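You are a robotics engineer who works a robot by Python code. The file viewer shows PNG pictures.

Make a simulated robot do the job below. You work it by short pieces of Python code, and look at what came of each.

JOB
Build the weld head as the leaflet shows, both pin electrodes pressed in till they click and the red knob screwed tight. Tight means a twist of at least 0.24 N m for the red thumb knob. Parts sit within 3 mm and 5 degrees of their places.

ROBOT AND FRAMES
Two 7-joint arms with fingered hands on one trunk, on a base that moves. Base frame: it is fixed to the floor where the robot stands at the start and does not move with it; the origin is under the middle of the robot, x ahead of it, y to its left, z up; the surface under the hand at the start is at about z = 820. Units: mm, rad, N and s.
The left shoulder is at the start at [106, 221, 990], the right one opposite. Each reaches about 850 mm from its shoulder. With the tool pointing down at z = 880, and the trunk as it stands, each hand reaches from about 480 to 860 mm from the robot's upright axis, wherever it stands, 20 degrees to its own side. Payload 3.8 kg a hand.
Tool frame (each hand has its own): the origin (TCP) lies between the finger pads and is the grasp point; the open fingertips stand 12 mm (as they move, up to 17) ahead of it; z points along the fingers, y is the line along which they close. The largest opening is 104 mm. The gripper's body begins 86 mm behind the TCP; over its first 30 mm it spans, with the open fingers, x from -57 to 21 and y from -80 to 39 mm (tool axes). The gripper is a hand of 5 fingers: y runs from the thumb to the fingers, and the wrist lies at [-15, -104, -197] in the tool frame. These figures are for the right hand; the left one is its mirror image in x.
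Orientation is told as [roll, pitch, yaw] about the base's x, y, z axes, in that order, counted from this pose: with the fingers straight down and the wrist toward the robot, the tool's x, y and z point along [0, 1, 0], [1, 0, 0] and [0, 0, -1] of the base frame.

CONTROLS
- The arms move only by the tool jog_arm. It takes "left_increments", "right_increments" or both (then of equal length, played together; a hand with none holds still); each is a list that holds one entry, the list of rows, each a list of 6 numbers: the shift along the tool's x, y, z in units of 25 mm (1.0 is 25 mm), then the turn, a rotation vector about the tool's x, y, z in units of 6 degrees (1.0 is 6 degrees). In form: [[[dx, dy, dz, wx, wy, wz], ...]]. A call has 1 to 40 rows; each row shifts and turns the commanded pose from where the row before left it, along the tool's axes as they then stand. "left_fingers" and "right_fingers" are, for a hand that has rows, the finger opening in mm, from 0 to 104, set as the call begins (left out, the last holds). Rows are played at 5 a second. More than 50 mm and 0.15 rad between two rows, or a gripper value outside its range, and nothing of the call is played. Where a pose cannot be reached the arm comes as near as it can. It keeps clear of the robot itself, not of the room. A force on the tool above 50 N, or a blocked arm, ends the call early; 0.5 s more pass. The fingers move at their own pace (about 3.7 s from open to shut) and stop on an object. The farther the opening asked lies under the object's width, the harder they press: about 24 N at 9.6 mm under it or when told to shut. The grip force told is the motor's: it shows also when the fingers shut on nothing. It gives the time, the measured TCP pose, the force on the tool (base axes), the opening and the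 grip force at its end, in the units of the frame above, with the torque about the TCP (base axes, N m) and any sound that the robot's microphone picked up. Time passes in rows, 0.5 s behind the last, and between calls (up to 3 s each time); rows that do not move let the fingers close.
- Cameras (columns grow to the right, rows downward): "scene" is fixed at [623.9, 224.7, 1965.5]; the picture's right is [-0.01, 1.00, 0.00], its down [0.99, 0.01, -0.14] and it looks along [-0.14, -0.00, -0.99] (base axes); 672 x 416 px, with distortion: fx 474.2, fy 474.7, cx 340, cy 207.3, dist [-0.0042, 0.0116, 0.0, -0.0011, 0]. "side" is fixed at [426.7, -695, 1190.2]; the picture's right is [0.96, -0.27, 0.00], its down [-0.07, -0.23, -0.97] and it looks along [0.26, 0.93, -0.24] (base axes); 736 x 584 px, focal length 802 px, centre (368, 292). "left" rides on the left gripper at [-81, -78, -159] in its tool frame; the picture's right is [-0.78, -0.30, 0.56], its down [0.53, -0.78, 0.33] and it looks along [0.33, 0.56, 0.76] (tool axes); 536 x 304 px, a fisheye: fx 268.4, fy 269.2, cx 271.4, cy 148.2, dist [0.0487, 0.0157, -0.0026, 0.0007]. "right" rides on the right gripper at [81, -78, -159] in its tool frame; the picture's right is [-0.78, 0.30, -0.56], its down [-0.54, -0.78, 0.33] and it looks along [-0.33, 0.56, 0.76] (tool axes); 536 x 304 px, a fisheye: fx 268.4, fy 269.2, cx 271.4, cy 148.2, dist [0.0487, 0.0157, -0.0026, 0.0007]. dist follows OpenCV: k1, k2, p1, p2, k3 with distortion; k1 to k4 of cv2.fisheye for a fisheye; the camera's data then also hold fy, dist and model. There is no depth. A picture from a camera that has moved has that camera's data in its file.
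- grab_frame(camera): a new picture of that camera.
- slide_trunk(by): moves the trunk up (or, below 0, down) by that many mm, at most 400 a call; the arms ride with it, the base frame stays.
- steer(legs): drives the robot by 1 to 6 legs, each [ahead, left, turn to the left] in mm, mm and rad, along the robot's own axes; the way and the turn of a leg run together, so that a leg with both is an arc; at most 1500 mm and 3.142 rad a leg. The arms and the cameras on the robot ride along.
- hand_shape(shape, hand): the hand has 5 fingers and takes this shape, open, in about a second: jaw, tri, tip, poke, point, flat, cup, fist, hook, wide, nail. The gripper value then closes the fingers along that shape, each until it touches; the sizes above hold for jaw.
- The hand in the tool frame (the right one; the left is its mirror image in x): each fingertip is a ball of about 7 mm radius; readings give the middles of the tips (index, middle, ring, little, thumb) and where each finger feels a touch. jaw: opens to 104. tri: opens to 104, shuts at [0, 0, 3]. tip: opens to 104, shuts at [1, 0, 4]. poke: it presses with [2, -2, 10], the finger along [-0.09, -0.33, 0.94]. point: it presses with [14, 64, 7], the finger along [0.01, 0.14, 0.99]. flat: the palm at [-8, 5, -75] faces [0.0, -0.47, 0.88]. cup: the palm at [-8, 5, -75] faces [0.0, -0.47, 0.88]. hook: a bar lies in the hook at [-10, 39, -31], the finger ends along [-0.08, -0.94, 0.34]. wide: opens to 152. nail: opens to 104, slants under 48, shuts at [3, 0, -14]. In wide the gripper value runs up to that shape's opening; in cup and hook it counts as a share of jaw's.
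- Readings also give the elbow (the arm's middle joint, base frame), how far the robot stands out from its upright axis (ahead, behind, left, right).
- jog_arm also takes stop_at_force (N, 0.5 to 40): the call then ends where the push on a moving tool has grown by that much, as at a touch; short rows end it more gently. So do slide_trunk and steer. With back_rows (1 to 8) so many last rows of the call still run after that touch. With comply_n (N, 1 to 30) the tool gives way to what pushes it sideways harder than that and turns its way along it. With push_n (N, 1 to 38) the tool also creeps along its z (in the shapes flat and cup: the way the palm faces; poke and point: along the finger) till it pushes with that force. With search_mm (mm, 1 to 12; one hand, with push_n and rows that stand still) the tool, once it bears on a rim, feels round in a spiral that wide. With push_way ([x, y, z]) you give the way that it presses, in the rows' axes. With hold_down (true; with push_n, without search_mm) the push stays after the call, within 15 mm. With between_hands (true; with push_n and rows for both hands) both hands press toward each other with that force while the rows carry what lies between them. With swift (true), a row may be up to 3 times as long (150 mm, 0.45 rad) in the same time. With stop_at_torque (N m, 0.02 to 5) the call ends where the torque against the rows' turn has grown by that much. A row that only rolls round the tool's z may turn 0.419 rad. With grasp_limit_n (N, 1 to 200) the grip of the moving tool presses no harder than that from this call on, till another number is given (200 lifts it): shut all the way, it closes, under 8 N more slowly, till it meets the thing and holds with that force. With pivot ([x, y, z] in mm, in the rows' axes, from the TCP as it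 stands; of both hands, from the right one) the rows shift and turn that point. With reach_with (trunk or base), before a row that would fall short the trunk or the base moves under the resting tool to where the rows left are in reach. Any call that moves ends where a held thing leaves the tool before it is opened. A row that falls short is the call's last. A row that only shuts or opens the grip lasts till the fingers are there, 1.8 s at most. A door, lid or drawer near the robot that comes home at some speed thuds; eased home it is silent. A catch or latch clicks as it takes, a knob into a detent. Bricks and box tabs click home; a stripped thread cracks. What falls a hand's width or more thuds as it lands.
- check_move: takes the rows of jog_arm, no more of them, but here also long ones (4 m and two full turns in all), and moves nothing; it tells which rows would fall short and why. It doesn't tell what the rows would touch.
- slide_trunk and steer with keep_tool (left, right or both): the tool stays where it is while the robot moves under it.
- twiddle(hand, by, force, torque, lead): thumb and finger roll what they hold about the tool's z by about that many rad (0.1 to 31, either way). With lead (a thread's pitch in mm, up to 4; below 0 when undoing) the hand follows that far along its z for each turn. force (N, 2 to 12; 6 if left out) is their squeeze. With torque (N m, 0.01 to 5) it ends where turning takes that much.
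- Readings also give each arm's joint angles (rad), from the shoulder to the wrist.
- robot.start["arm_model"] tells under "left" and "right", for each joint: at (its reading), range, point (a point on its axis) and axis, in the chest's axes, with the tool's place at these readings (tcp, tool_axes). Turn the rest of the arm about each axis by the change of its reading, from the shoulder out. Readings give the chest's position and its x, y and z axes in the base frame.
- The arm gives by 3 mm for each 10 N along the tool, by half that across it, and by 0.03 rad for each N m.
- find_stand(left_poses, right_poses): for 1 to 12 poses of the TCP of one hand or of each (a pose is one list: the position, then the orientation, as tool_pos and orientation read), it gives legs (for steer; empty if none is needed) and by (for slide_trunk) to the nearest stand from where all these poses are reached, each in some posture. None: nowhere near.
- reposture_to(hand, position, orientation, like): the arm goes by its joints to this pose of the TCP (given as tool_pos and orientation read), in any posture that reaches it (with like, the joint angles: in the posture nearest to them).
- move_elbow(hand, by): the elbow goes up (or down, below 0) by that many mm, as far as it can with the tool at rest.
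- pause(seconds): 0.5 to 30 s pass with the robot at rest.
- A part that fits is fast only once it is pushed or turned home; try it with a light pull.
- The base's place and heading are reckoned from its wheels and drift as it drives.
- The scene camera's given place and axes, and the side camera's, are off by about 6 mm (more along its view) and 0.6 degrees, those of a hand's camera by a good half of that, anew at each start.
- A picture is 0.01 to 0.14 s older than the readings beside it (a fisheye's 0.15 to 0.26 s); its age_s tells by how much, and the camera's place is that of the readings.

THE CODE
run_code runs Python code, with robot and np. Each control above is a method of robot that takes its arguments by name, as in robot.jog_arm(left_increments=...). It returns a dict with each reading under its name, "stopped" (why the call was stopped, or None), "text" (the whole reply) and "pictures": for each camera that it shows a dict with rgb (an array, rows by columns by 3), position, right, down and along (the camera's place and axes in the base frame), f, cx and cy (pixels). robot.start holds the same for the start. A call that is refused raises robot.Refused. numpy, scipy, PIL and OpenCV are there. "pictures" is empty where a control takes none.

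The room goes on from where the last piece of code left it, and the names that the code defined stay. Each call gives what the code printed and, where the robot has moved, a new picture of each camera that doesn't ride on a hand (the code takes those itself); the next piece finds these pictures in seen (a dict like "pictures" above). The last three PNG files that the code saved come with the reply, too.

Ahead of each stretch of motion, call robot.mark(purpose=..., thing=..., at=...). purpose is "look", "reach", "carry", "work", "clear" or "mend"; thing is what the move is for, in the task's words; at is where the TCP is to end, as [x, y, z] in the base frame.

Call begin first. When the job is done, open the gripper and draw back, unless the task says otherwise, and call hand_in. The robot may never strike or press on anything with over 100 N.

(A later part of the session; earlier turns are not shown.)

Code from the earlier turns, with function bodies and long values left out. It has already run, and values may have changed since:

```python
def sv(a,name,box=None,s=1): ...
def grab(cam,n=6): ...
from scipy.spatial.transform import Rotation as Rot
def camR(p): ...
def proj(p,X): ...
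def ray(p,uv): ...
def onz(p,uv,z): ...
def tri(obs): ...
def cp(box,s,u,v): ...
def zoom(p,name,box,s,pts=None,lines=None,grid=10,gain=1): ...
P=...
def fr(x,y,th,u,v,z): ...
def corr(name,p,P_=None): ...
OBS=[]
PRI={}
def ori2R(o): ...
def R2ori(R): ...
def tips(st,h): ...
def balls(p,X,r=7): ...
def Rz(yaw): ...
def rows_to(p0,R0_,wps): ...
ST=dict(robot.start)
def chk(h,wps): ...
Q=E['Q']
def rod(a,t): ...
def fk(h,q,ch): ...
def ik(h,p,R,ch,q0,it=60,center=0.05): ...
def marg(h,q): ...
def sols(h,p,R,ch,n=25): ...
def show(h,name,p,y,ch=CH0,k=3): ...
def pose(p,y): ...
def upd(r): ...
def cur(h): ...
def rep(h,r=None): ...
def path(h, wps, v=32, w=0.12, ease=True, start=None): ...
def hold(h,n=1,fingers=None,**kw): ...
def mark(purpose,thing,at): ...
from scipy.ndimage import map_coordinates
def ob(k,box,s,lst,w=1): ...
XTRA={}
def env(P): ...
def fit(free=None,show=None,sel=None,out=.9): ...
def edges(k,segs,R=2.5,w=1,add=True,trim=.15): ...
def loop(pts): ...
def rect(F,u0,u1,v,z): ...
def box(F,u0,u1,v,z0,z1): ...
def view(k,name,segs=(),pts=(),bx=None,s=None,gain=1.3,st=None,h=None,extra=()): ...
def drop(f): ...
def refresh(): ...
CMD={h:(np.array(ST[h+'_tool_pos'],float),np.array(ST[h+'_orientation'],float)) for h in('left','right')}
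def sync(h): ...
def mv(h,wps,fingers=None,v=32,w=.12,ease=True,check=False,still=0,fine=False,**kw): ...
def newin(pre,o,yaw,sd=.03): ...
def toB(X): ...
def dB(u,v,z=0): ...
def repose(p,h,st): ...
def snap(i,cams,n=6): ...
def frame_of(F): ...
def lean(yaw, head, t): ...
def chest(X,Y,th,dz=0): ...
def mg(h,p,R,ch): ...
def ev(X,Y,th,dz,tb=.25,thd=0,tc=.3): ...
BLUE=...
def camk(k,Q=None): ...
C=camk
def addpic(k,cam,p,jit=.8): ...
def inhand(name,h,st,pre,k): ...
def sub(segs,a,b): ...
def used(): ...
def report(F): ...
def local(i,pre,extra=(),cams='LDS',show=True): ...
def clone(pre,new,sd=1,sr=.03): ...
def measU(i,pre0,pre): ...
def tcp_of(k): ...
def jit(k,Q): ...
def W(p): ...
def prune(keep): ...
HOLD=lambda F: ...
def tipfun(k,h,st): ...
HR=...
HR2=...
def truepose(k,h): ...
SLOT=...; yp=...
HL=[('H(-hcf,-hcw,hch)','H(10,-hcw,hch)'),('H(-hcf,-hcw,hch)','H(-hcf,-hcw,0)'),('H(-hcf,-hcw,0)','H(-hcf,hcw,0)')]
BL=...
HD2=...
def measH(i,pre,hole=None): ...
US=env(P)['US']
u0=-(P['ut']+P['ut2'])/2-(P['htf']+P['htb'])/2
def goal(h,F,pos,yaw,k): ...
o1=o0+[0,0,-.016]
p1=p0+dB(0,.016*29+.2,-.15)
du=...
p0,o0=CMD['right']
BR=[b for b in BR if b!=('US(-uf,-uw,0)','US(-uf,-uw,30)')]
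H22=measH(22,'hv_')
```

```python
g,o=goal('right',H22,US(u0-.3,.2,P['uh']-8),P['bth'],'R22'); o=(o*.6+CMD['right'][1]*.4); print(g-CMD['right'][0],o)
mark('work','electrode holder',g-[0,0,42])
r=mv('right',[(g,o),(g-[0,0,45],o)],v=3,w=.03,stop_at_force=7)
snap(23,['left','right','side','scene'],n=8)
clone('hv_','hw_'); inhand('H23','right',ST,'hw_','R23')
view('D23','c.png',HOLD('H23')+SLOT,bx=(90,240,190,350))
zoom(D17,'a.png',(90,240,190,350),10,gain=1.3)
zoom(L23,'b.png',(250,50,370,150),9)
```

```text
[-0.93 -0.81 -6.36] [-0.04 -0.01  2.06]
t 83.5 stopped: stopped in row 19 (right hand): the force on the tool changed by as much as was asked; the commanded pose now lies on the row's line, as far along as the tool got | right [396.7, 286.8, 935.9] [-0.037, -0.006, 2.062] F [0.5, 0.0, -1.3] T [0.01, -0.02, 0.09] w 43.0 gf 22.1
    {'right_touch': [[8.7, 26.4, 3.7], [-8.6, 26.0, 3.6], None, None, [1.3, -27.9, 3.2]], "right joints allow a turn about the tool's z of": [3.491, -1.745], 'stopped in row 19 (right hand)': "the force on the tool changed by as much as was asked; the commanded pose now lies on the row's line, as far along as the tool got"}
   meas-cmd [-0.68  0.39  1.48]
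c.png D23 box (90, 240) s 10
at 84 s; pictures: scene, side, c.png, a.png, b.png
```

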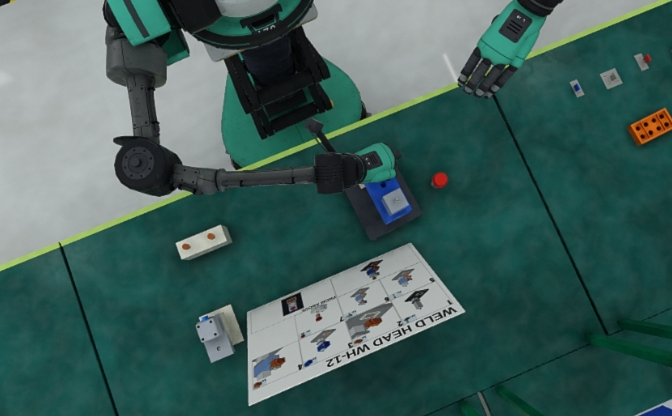

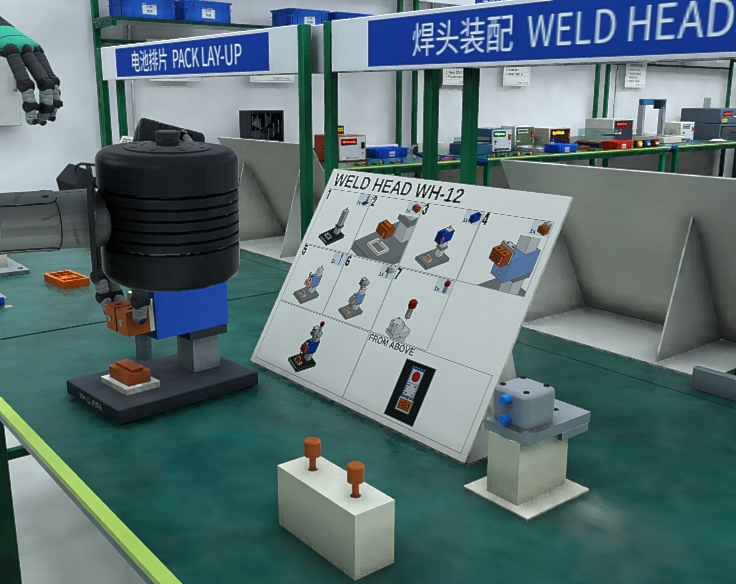

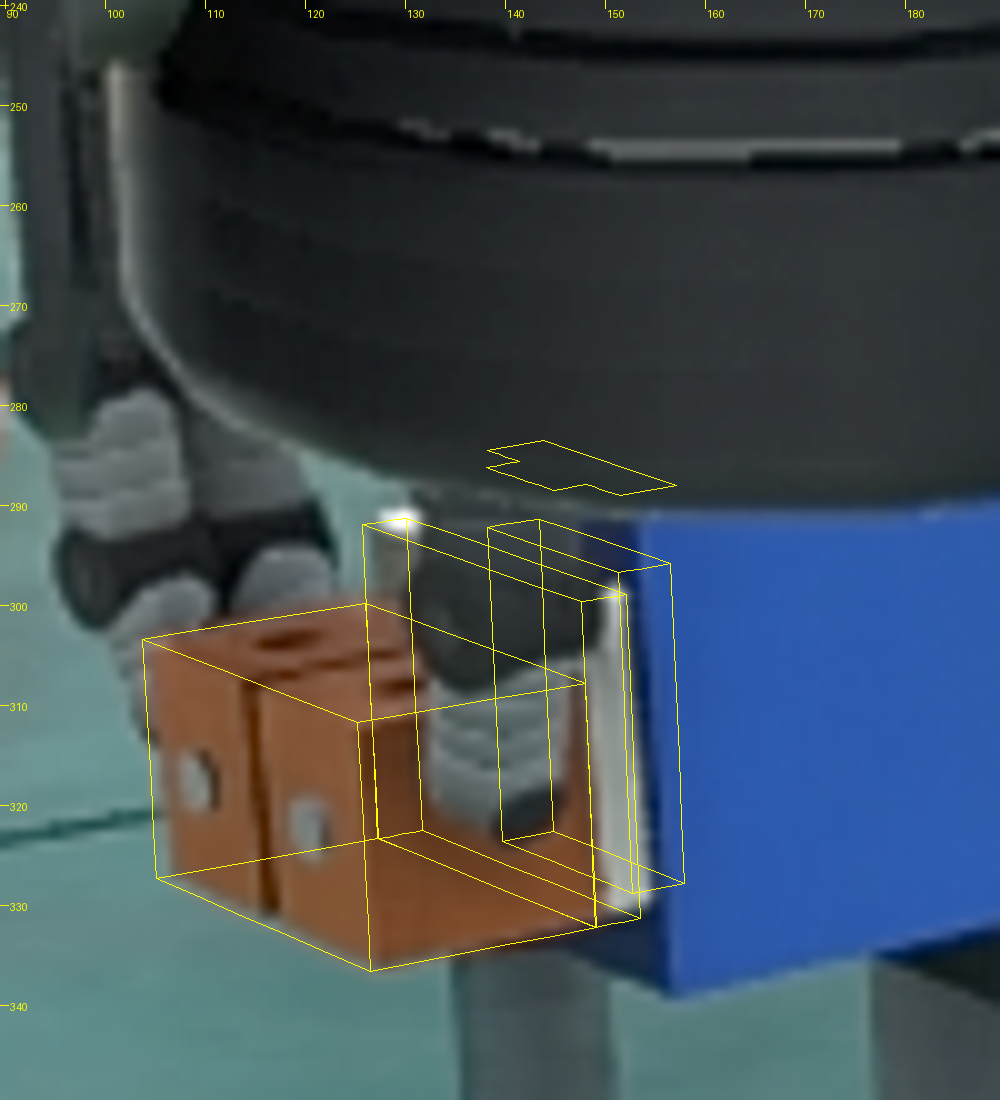

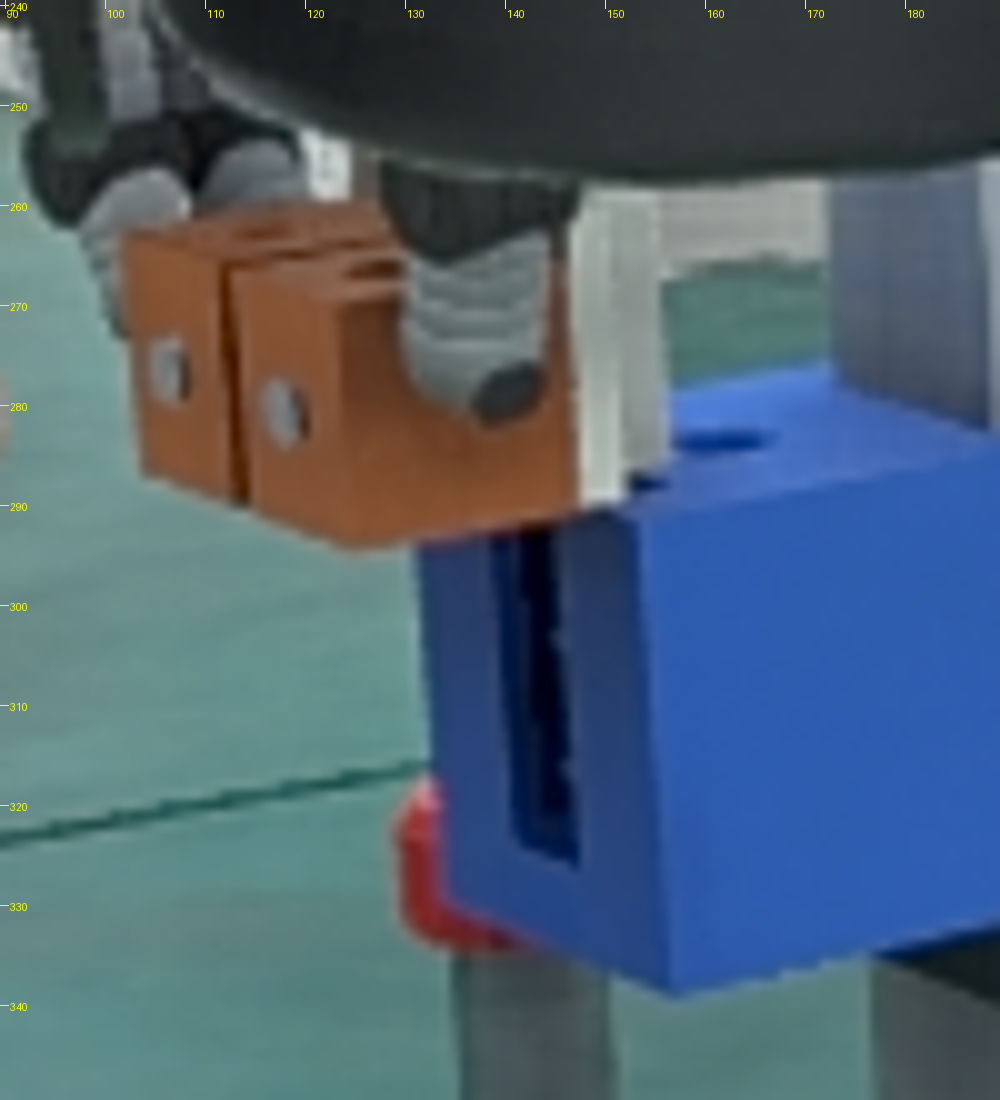

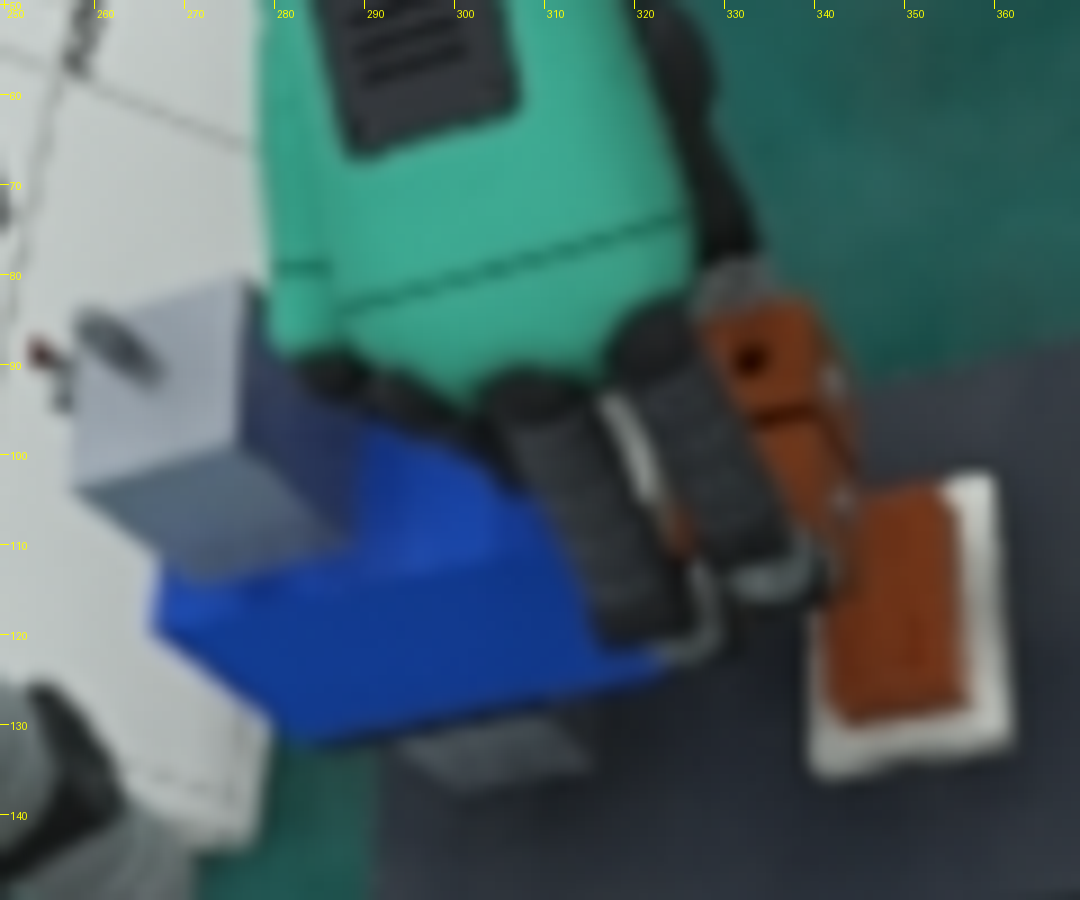

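```python
p0,o0=CMD['right']
mark('clear','electrode holder',p0+dB(-8,0,55))
r=hold('right',1,fingers=68)
r=mv('right',[(p0+dB(-2,0,25),o0),(p0+dB(-8,-5,58),yp)],v=22)
snap(24,['left','right','side','scene'],n=8)
yq=1.9
pin1=W(Q(0,P['qp'],P['qph']))
wp=[([440,170,1000],2.),(pin1+[-10,25,65],yq),(pin1+[0,0,22],yq)]
r=mv('right',wp+[(pin1,yq),(pin1+[0,0,85],yq)],check=True)
mark('reach','first pin electrode',pin1)
if 'every row' in r['text']:
    r=mv('right',wp,fingers=34,v=34); print(r['right_fingertips'],r['right_joint angles'])
    snap(25,['right','side','scene'],n=8)
P.update(gu=-99.,gv=0.,gz=89.5,gth=0.,gpth=0.)
XTRA['HS']=lambda P:(lambda u,v,z:fr(P['bx'],P['by'],P['bth'],P['gu']+u-v*P['gth']+z*P['gpth'],P['gv']+v+u*P['gth'],P['zt']+P['gz']+z-u*P['gpth']))
view('R24','a.png',HOLD('HS')+SLOT+BLUE('US'),['HS(0,hp,hch)','HS(0,-hp,hch)','US(-ur,0,uh)'])
def circ(c,r,n=24,R=np.eye(3)): return [np.array(c)+R@[r*np.cos(t),r*np.sin(t),0] for t in np.linspace(0,2*np.pi,n)]
ex=[circ(Q(0,s*P['qp'],P['qph']-d),6.5) for s in(1,-1) for d in (0,15)]
view('R25','b.png',box('Q','-qa','qa','qb',0,'qh'),['Q(0,qp,qh)','Q(0,-qp,qh)'],extra=ex)
view('D25','c.png',box('Q','-qa','qa','qb',0,'qh'),['Q(0,qp,qh)','Q(0,-qp,qh)'],extra=ex,bx=(250,340,400,520))
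```

```text
t 85.0 stopped: None | right [397.0, 285.0, 935.5] [-0.037, -0.006, 2.062] F [-0.3, -0.1, -0.2] T [0.01, 0.02, 0.01] w 69.3 gf 0.0
    {'left_mean force': [-0.12, -0.18, 0.09], 'right_mean force': [0.07, 0.42, 0.15], "right joints allow a turn about the tool's z of": [3.491, -1.745]}
t 86.4 stopped: None | right [392.5, 277.4, 994.3] [-0.001, -0.002, 2.06] F [0.1, 0.6, 0.8] T [0.02, -0.03, 0.0] w 69.4 gf 0.0
    {"right joints allow a turn about the tool's z of": [3.316, -1.396]}
   meas-cmd [ 0.47 -1.2   0.4 ]
18 every row is in reach
t 89.8 stopped: None | right [552.2, -75.5, 923.4] [0.001, -0.003, 1.896] F [-0.2, 0.0, -0.2] T [0.02, 0.02, -0.01] w 32.7 gf 0.1
    {"right joints allow a turn about the tool's z of": [3.665, -2.094]}
   meas-cmd [ 1.06 -0.38 -2.23]
[[8.9, 23.7, 3.8], [-8.7, 23.2, 5.1], [-25.1, -6.0, -55.1], [-35.6, -8.4, -61.5], [-0.2, -25.0, 3.0]] [1.585, 1.36, -1.344, 1.731, 2.126, -1.34, -1.136]
a.png R24 box (191, 165) s 6
b.png R25 box (151, 160) s 6
c.png D25 box (250, 340) s 6
at 90 s; pictures: scene, side, a.png, b.png, c.png
```

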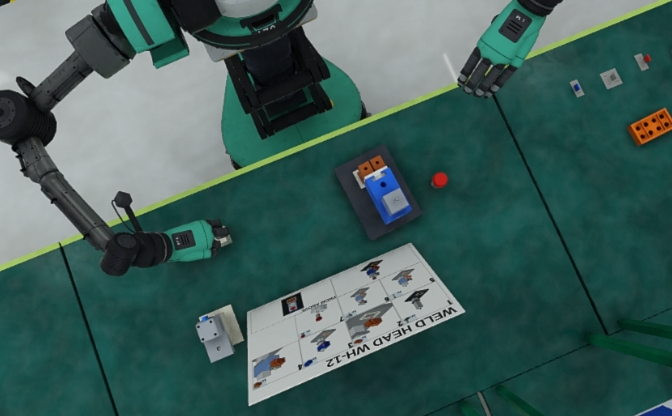

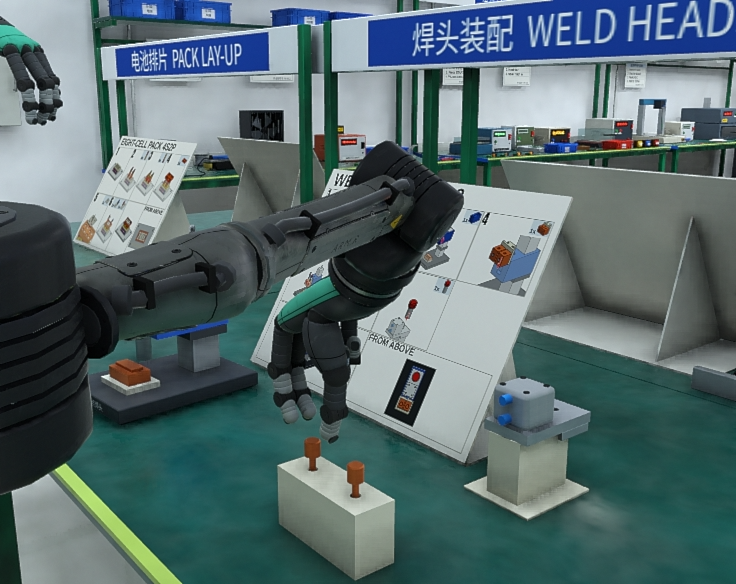

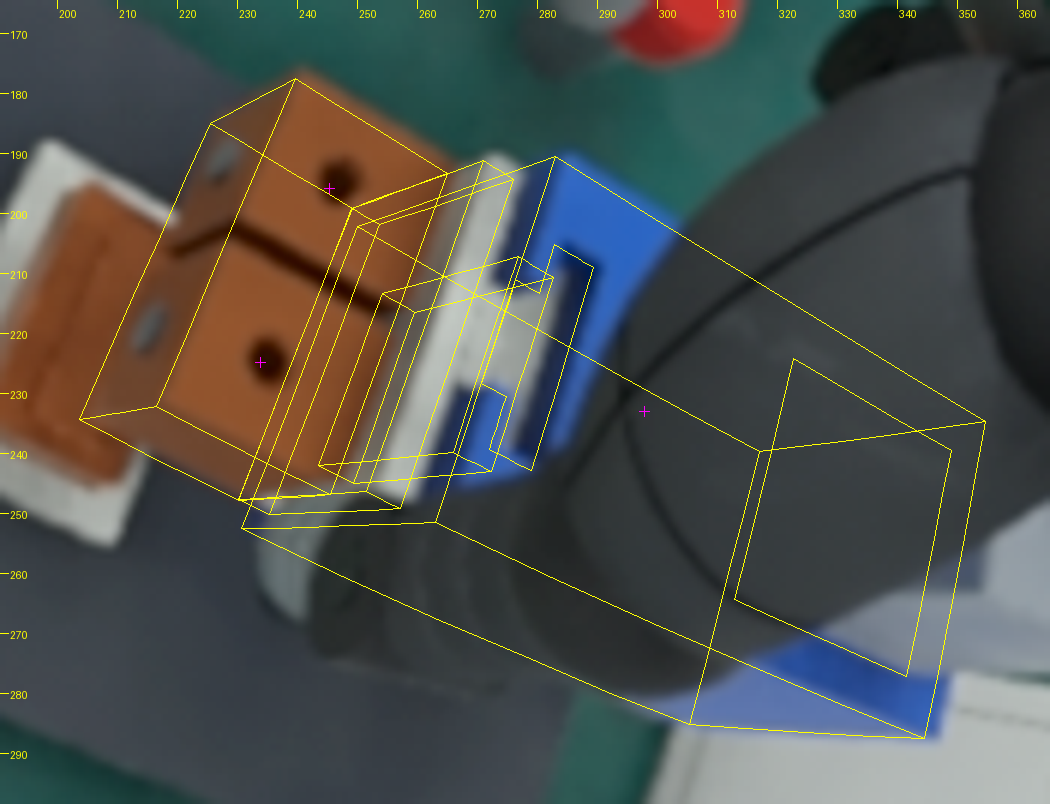

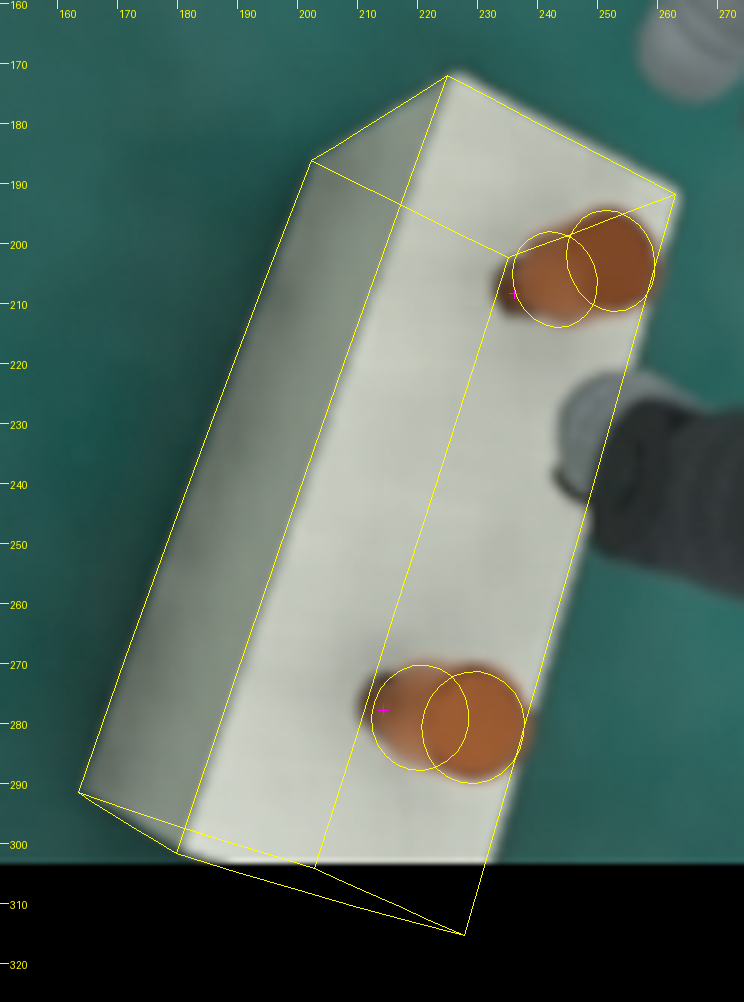

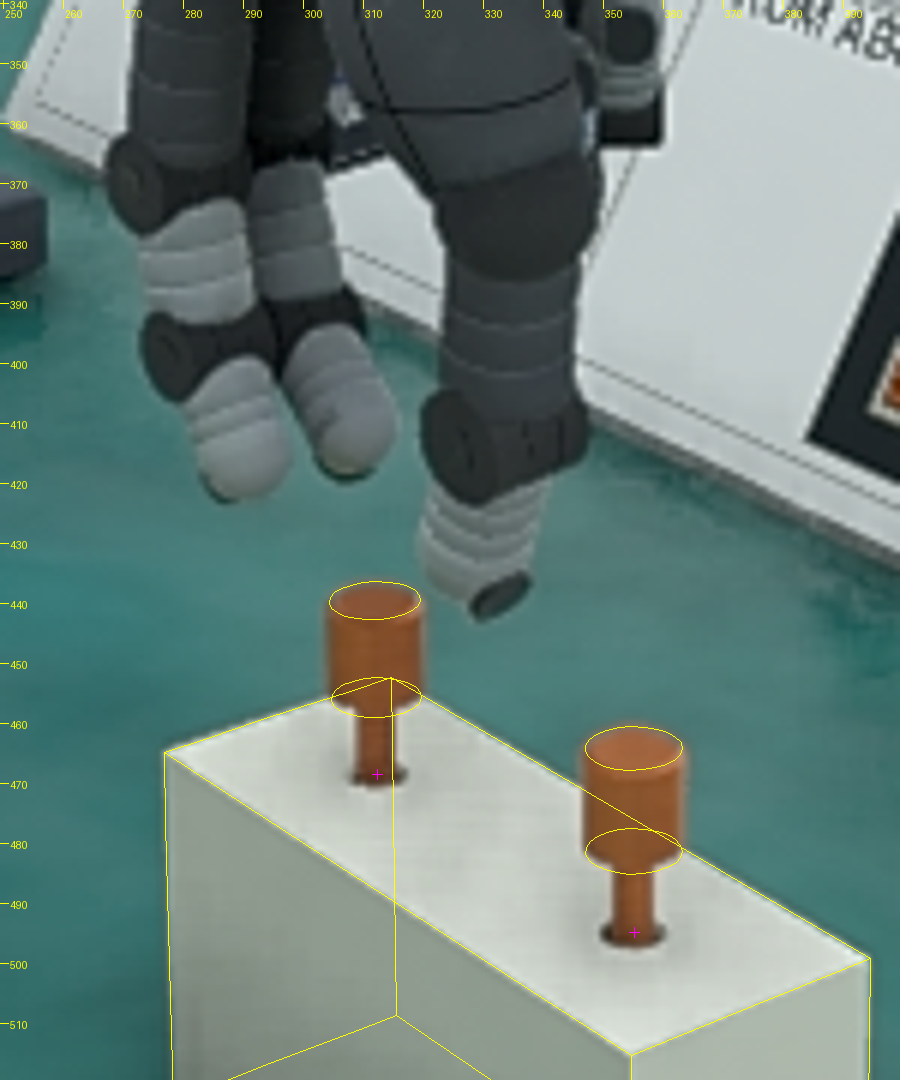

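```python
ob('R24',(191,165),6,[('HS(0,hp,hch)',340,180),('HS(0,-hp,hch)',267,361),('US(-uf,uw,uh)',566,147),('US(-ut2,utw,uh)',566,241),('US(-ut,utw,uh)',603,263)])
G=['gu','gv','gz','gth','gpth']; PRI.update(gu=(-99,.6),gv=(0,.6),gz=(89.5,1),gth=(0,.015),gpth=(0,.02))
local(24,None,G,cams='RLDS',show=False)
edges('R24',sub(HR[:8]+HR2[:1],'H','HS')+[('US(-uf,uw,uh)','US(-55,uw,uh)'),('US(ub,-uw,0)','US(ub,-uw,uh)'),('US(ub,-uw,uh)','US(ub,-18,uh)'),('US(-uf,uw,uh)','US(-uf,unw,uh)')],R=1.5)
edges('D24',sub(HD2[:5],'H','HS'),R=2); edges('L24',sub(HL,'H','HS')+BL,R=1.5)
local(24,None,G,cams='RLDS')
edges('R25',[('Q(-qa,qb,qh)','Q(qa,qb,qh)'),('Q(-qa,qb,qh)','Q(-qa,-45,qh)'),('Q(-qa,qb,0)','Q(-qa,-qb,0)'),('Q(-qa,qb,0)','Q(-qa,qb,qh)'),('Q(qa,-12,qh)','Q(qa,-40,qh)')],R=2)
ob('R25',(151,160),6,[('Q(0,qp,qph)',614,260),('Q(0,-qp,qph)',478,724)])
local(25,None,cams='R')
pt,Rt=truepose('R25','right'); 
g=CMD['right'][0]+Q(0,P['qp'],P['qph']-3)-pt+Rt@[0,1,0]; print(pt,g)
r=mv('right',[(g,yq)],v=10,fingers=26)
r=hold('right',1,fingers=0,grasp_limit_n=15); print(r['right_fingertips'])
snap(26,['right','side'],n=8)
view('R26','b.png',[],['Q(0,qp,qh)'],extra=ex[:2],bx=(225,140,315,240))
view('D26','c.png',[],['Q(0,qp,qh)'],extra=ex[:2],bx=(270,400,360,490))
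```

```text
rms 0.35 {'R24': 0.35}

R24 -0.7 -0.7 | -0.4 -0.5 | 0.5 0.5 | -0.2 -0.6 | 1.4! 0.6 | 0.1 0.0 | 0.3 0.2 | 0.2 | -0.1 0.0 | -0.1 -0.1 | 1.0 1.0 | 0.9 | 0.0 -0.1 |
D24 0.3 0.0 | -0.7 -0.7 | -0.9 -0.8 | -0.4 -0.5 | 0.0 -0.2 |
L24 0.7 | 0.5 | 1.1 1.2 | 0.0 0.0 | -0.2 -0.1 | -1.4! | 0.3 0.3 | 0.6 0.4 | 0.0 -0.1 | -0.7 -0.6 | 0.9 0.9 |
rms 0.18 {'D24': 0.11, 'L24': 0.22, 'R24': 0.18}
R24_0=0.4±0.2, R24_1=-0.0±0.3, R24_2=-2.7±0.4, R24_3=-0.7±2.4, R24_4=2.0±2.1, R24_5=1.3±1.9, L24_0=-0.5±0.6, L24_1=-0.4±0.6, L24_2=-1.2±0.6, L24_3=-1.5±1.8, L24_4=0.6±1.9, L24_5=0.8±2.0, gu=-98.9±0.2, gv=-0.1±0.2, gz=90.9±0.2, gth=-0.003±0.005, gpth=-0.028±0.008
R25 -0.9 -1.0 | -1.0 -0.9 | -0.5 -0.4 | 0.1 0.1 | -0.9 -0.9 |
rms 0.19 {'R25': 0.19}
R25_0=-0.2±0.2, R25_1=-0.6±0.3, R25_2=-0.3±0.5, R25_3=-1.1±2.3, R25_4=0.1±2.1, R25_5=-0.3±2.1
[552.44 -72.74 923.08] [549.97 -73.2  903.17]
t 90.8 stopped: None | right [550.4, -72.4, 901.8] [0.002, -0.001, 1.896] F [-1.4, 0.1, -0.1] T [0.01, -0.01, 0.0] w 24.5 gf 0.1
    {"right joints allow a turn about the tool's z of": [3.665, -2.094]}
   meas-cmd [ 0.43  0.8  -1.37]
t 92.7 stopped: None | right [550.6, -72.8, 901.9] [0.001, -0.003, 1.896] F [1.3, 0.1, -0.3] T [-0.01, -0.01, 0.0] w 5.2 gf 12.1
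    {'left_mean force': [-0.07, 0.0, 0.31], 'right_mean force': [-0.03, -0.23, 0.1], 'right_touch': [[4.3, 5.8, 3.7], [-5.7, 5.4, 3.8], None, None, [-0.2, -5.0, 3.2]], "right joints allow a turn about the tool's z of": [3.665, -2.094]}
[[9.4, 8.5, 3.9], [-10.5, 9.7, 4.4], [-24.1, -6.9, -61.1], [-36.4, -8.0, -67.2], [-0.1, -10.3, 3.5]]
b.png R26 box (225, 140) s 11
c.png D26 box (270, 400) s 12
at 93 s; pictures: scene, side, b.png, c.png
```

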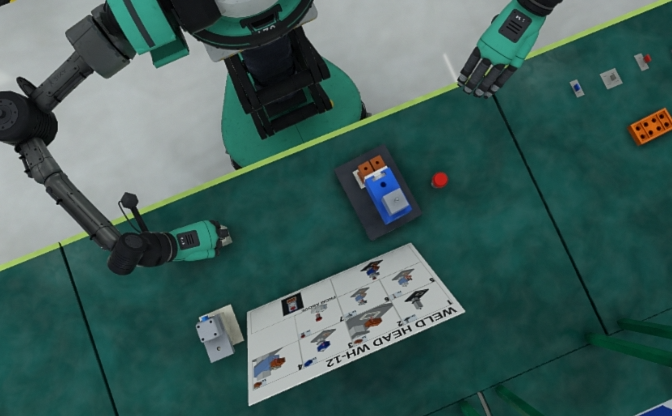

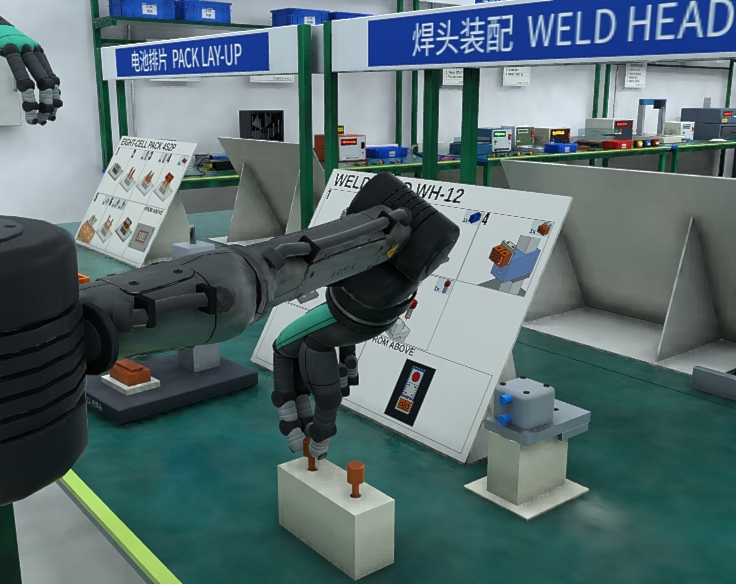

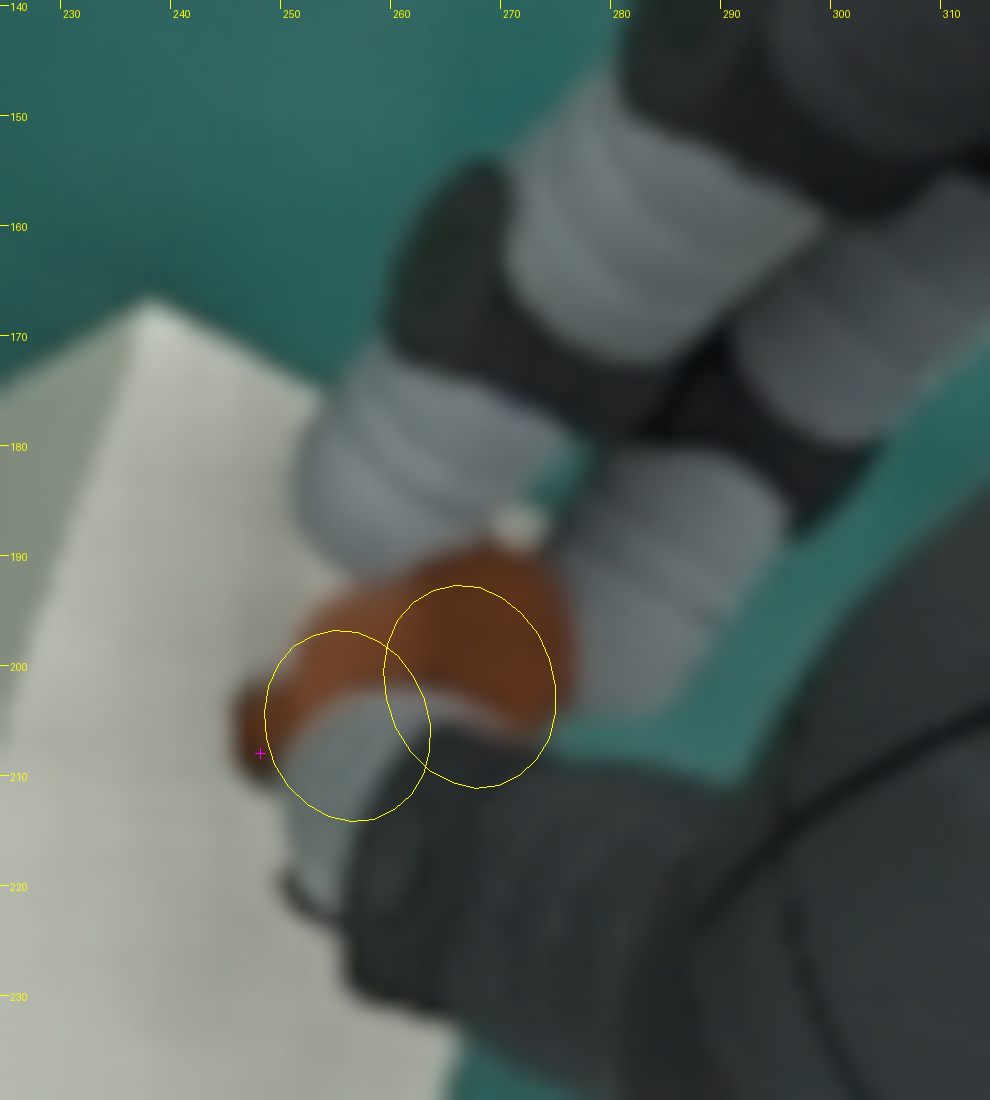

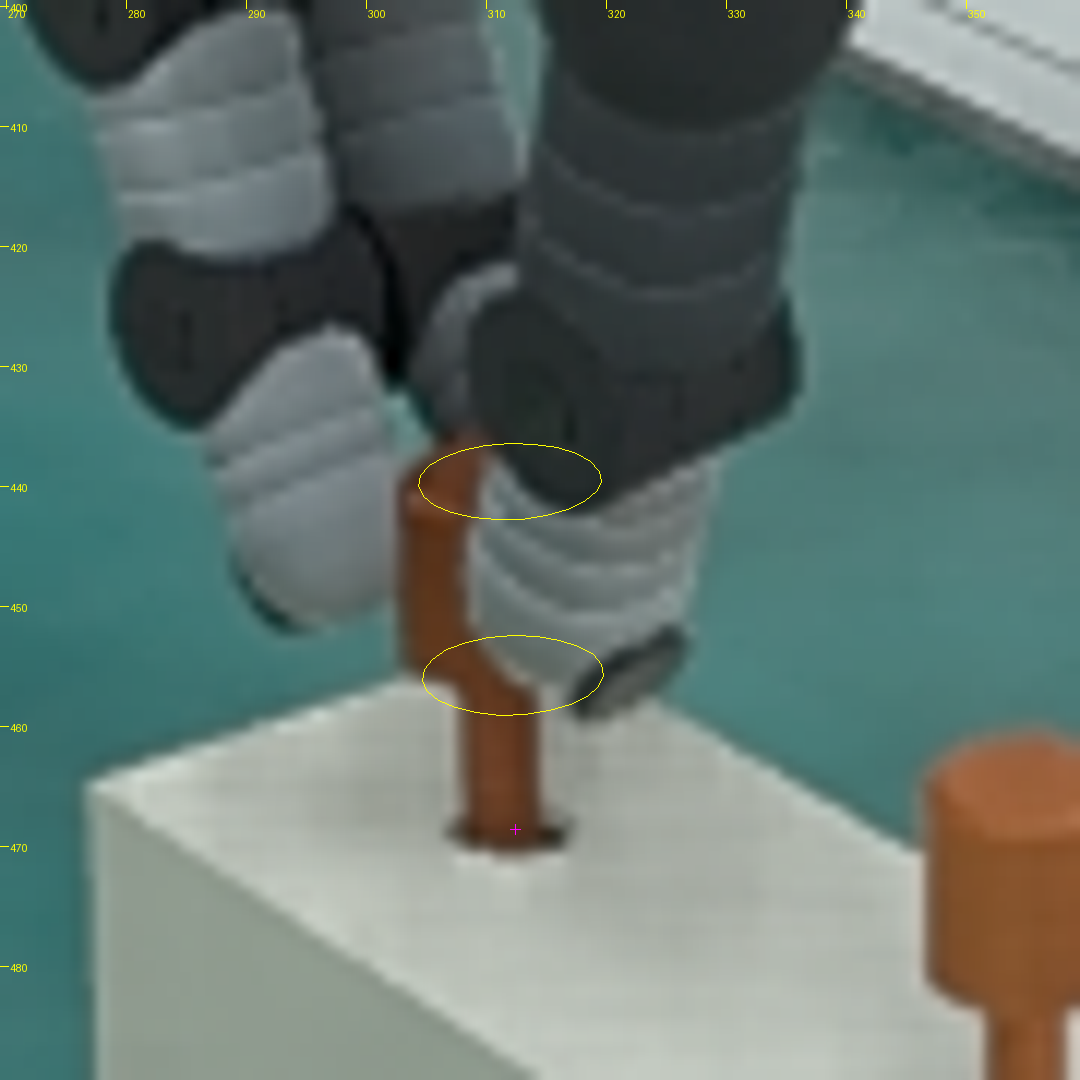

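```python
HS=env(P)['HS']
mark('carry','first pin electrode',W(HS(0,-P['hp'],P['hch']+13)))
p0,o0=CMD['right']
r=mv('right',[(p0+[0,0,75],o0)],v=16,still=1)
snap(27,['right','side','left'],n=8)
p,R=truepose('R27','right')
ex=[[p+R@[-.5,1,-2],p+R@[-.5,1,80]]]
view('R27','b.png',[],['Q(0,qp,qh)'],extra=ex,bx=(195,170,305,250))
view('D27','c.png',[],['Q(0,qp,qh)'],extra=ex,bx=(260,335,360,490))
```

```text
t 94.5 stopped: None | right [549.5, -74.8, 978.1] [0.002, -0.003, 1.896] F [-0.9, 0.4, -1.3] T [-0.02, 0.0, 0.0] w 7.1 gf 14.9
    {'right_touch': [[5.9, 6.1, 2.9], [-4.9, 6.0, 4.0], None, None, [0.3, -5.1, 2.9]], "right joints allow a turn about the tool's z of": [3.84, -2.094]}
   meas-cmd [-0.47 -1.6  -0.07]
b.png R27 box (195, 170) s 10
c.png D27 box (260, 335) s 7
at 95 s; pictures: scene, side, b.png, c.png
```

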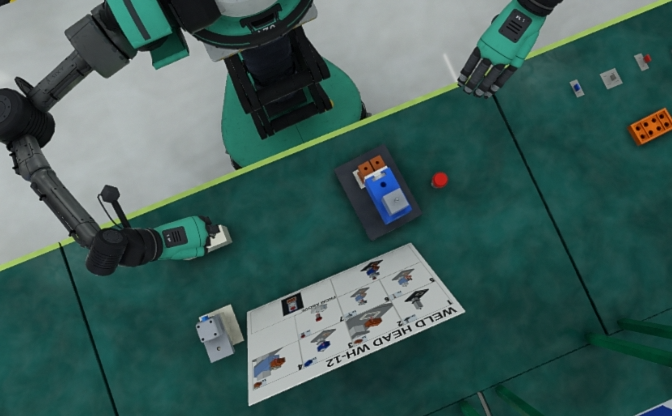

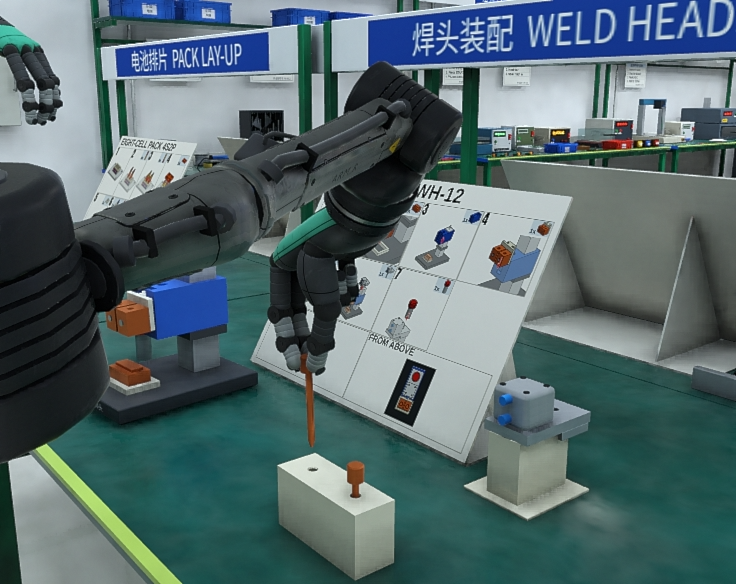

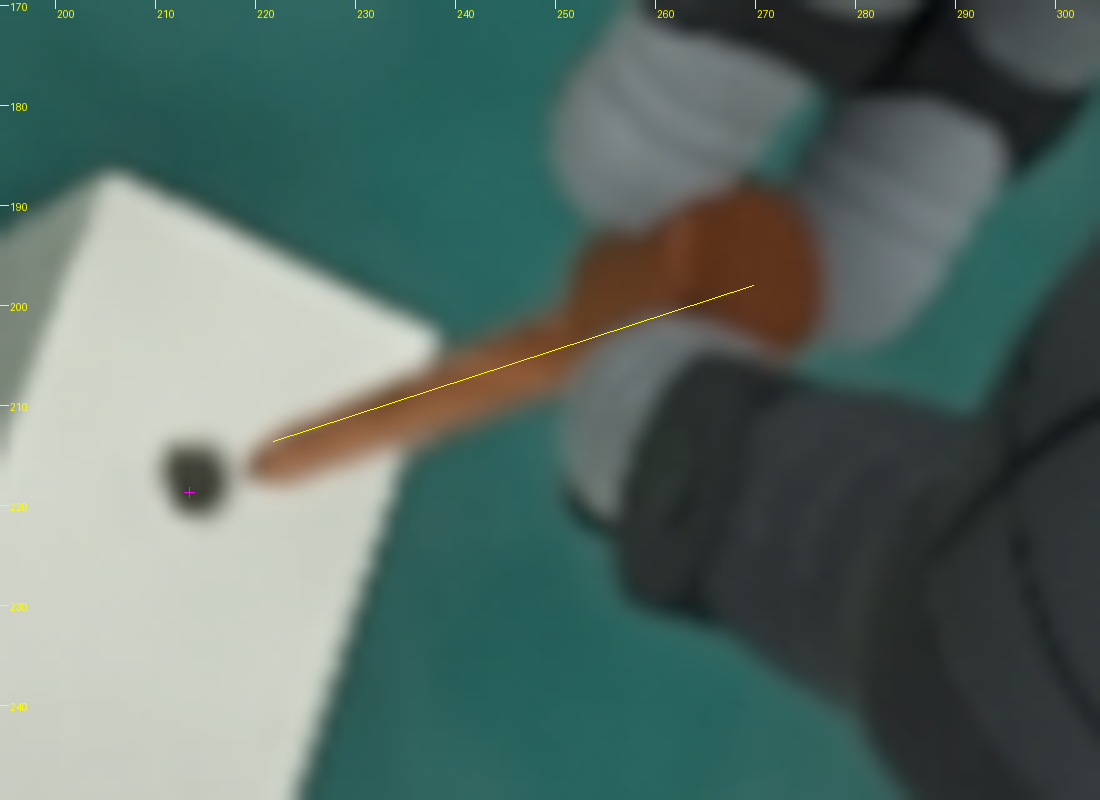

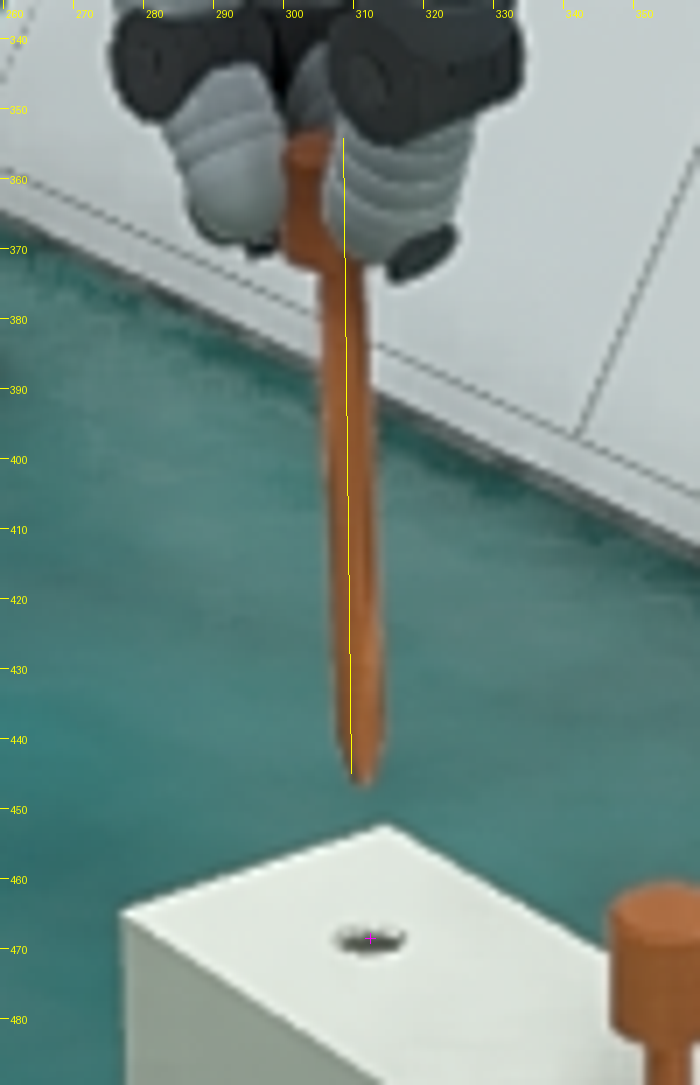

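```python
def shaft(k,F,zs,half=6):
    c=C(k);E=env(P);img=c['rgb'].astype(float);out=[]
    for z in zs:
        uv=proj(c,[E[F](0,0,z+d) for d in np.linspace(-4,4,9)]); d=uv[-1]-uv[0]; d/=np.linalg.norm(d); n=np.array([-d[1],d[0]])
        off=np.arange(-half-2,half+2.01,.1); pts=uv[:,None,:]+off[None,:,None]*n
        pr=np.stack([map_coordinates(img[...,j],[pts[...,1],pts[...,0]],order=1).mean(0) for j in range(3)],1); g=pr[:,0]-pr[:,1]; i=np.argmax(g)
        pk=np.mean(g[g>.8*g[i]]); a=off[:i][g[:i]<(pk+g[:8].mean())/2]; b=off[i:][g[i:]<(pk+g[-8:].mean())/2]
        if len(a) and len(b):
            m=(a[-1]+b[0])/2; out.append((z,round(m,2),round(b[0]-a[-1],1))); e=f'{F}(0,0,{z})'; OBS.append((k,compile(e,'e','eval'),e,uv[4]+m*n,np.array([n,[0,0]])))
    print(k,[tuple(map(float,o)) for o in out])
P['pl']=82.5; PRI['pl']=(82.5,1)
QE=[('Q(-qa,qb,qh)','Q(qa,qb,qh)'),('Q(-qa,qb,qh)','Q(-qa,-45,qh)'),('Q(-qa,qb,0)','Q(-qa,-qb,0)'),('Q(-qa,qb,0)','Q(-qa,qb,qh)'),('Q(qa,25,qh)','Q(qa,-10,qh)'),('Q(-qa,-qb,qh)','Q(qa,-qb,qh)')]
newin('pa',[-.5,-1.5,81],0,sd=.1); inhand('N27','right',ST,'pa','R27')
edges('R27',QE,R=3); shaft('R27','N27',[12,22,45,52],4); shaft('D27','N27',[12,25,40,58])
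ob('R27',(195,170),10,[('N27(0,0,0)',255,468),('N27(0,0,pl)',750,272)],.6); ob('D27',(260,335),7,[('N27(0,0,0)',362,784)],.6)
local(27,'pa',['pl'],cams='RD')
N27=env(P)['N27']
def goalax(h,F,pos,axis,k,dyaw=0):
    o,Ro=frame_of(F); Rz_=rod([0,0,1],dyaw); a=Rz_@Ro[:,2]; axis=np.array(axis)/np.linalg.norm(axis); dR=Rot.from_rotvec(np.cross(a,axis)).as_matrix()@Rz_
    pm=truepose(k,h)[0]; pc,oc=CMD[h]
    return W(pos+dR@(pm-o))+(pc-W(pm)), R2ori(dR@ori2R(oc))
hax=frame_of(HS)[1][:,2]*.7+np.array([0,0,.3])
g,o=goalax('right',N27,HS(0,-P['hp'],P['hch']+6),hax,'R27',yp-yq); print(g,o)
r=mv('right',[([520,0,1030],1.93),([425,200,1065],o),(g+[0,0,22],o),(g,o)],v=32,still=1)
snap(28,['right','side','left'],n=8); clone('pa','pc',sd=.3,sr=.005); inhand('N28','right',ST,'pc','R28')
HOLES=['HS(0,hp,hch)','HS(0,-hp,hch)']
view('R28','a.png',box('HS','-hcf','hpf','hcw',0,'hch'),HOLES+['N28(0,0,0)','N28(0,0,40)','N28(0,0,pl)'])
view('D28','b.png',box('HS','-hcf','hpf','hcw',0,'hch'),HOLES+['N28(0,0,0)','N28(0,0,40)','N28(0,0,pl)'])
view('L28','c.png',box('HS','-hcf','hpf','hcw',0,'hch'),HOLES+['N28(0,0,0)','N28(0,0,40)','N28(0,0,pl)'])
```

```text
R27 -2.3 -2.0 | -0.3 -0.2 | 0.3 0.3 | -1.0 -1.1 | -0.9 -0.8 | -0.4 -0.5 |
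R27 [(12.0, -0.1, 5.6), (22.0, -0.35, 5.9), (45.0, -1.25, 6.7), (52.0, -1.45, 6.5)]
D27 [(12.0, -0.15, 6.9), (25.0, -0.65, 7.1), (40.0, -1.1, 7.4), (58.0, -1.9, 6.8)]
rms 0.19 {'R27': 0.21, 'D27': 0.08}
pax=1.3±0.5, pay=-3.5±0.5, paz=76.5±0.8, paath=0.033±0.010, pabth=-0.011±0.008, pacth=0.000±0.100, R27_0=0.4±0.3, R27_1=-0.6±0.3, R27_2=-2.5±0.5, R27_3=-0.6±2.3, R27_4=-3.1±1.9, R27_5=0.1±2.3, pl=82.9±0.9
[ 402.16  273.18 1026.9 ] [-0.01 -0.03  2.06]
t 98.2 stopped: None | right [402.4, 273.5, 1029.2] [-0.009, -0.035, 2.058] F [0.4, 0.7, -0.6] T [0.01, -0.03, -0.03] w 4.8 gf 14.7
    {'right_touch': [[6.3, 4.8, 3.9], [-4.8, 5.8, 5.3], None, None, [-0.1, -5.0, 2.7]], "right joints allow a turn about the tool's z of": [3.316, -1.396]}
   meas-cmd [0.24 0.32 2.3 ]
a.png R28 box (175, 165) s 10
b.png D28 box (92, 218) s 8
c.png L28 box (297, 47) s 12
at 98 s; pictures: scene, side, a.png, b.png, c.png
```

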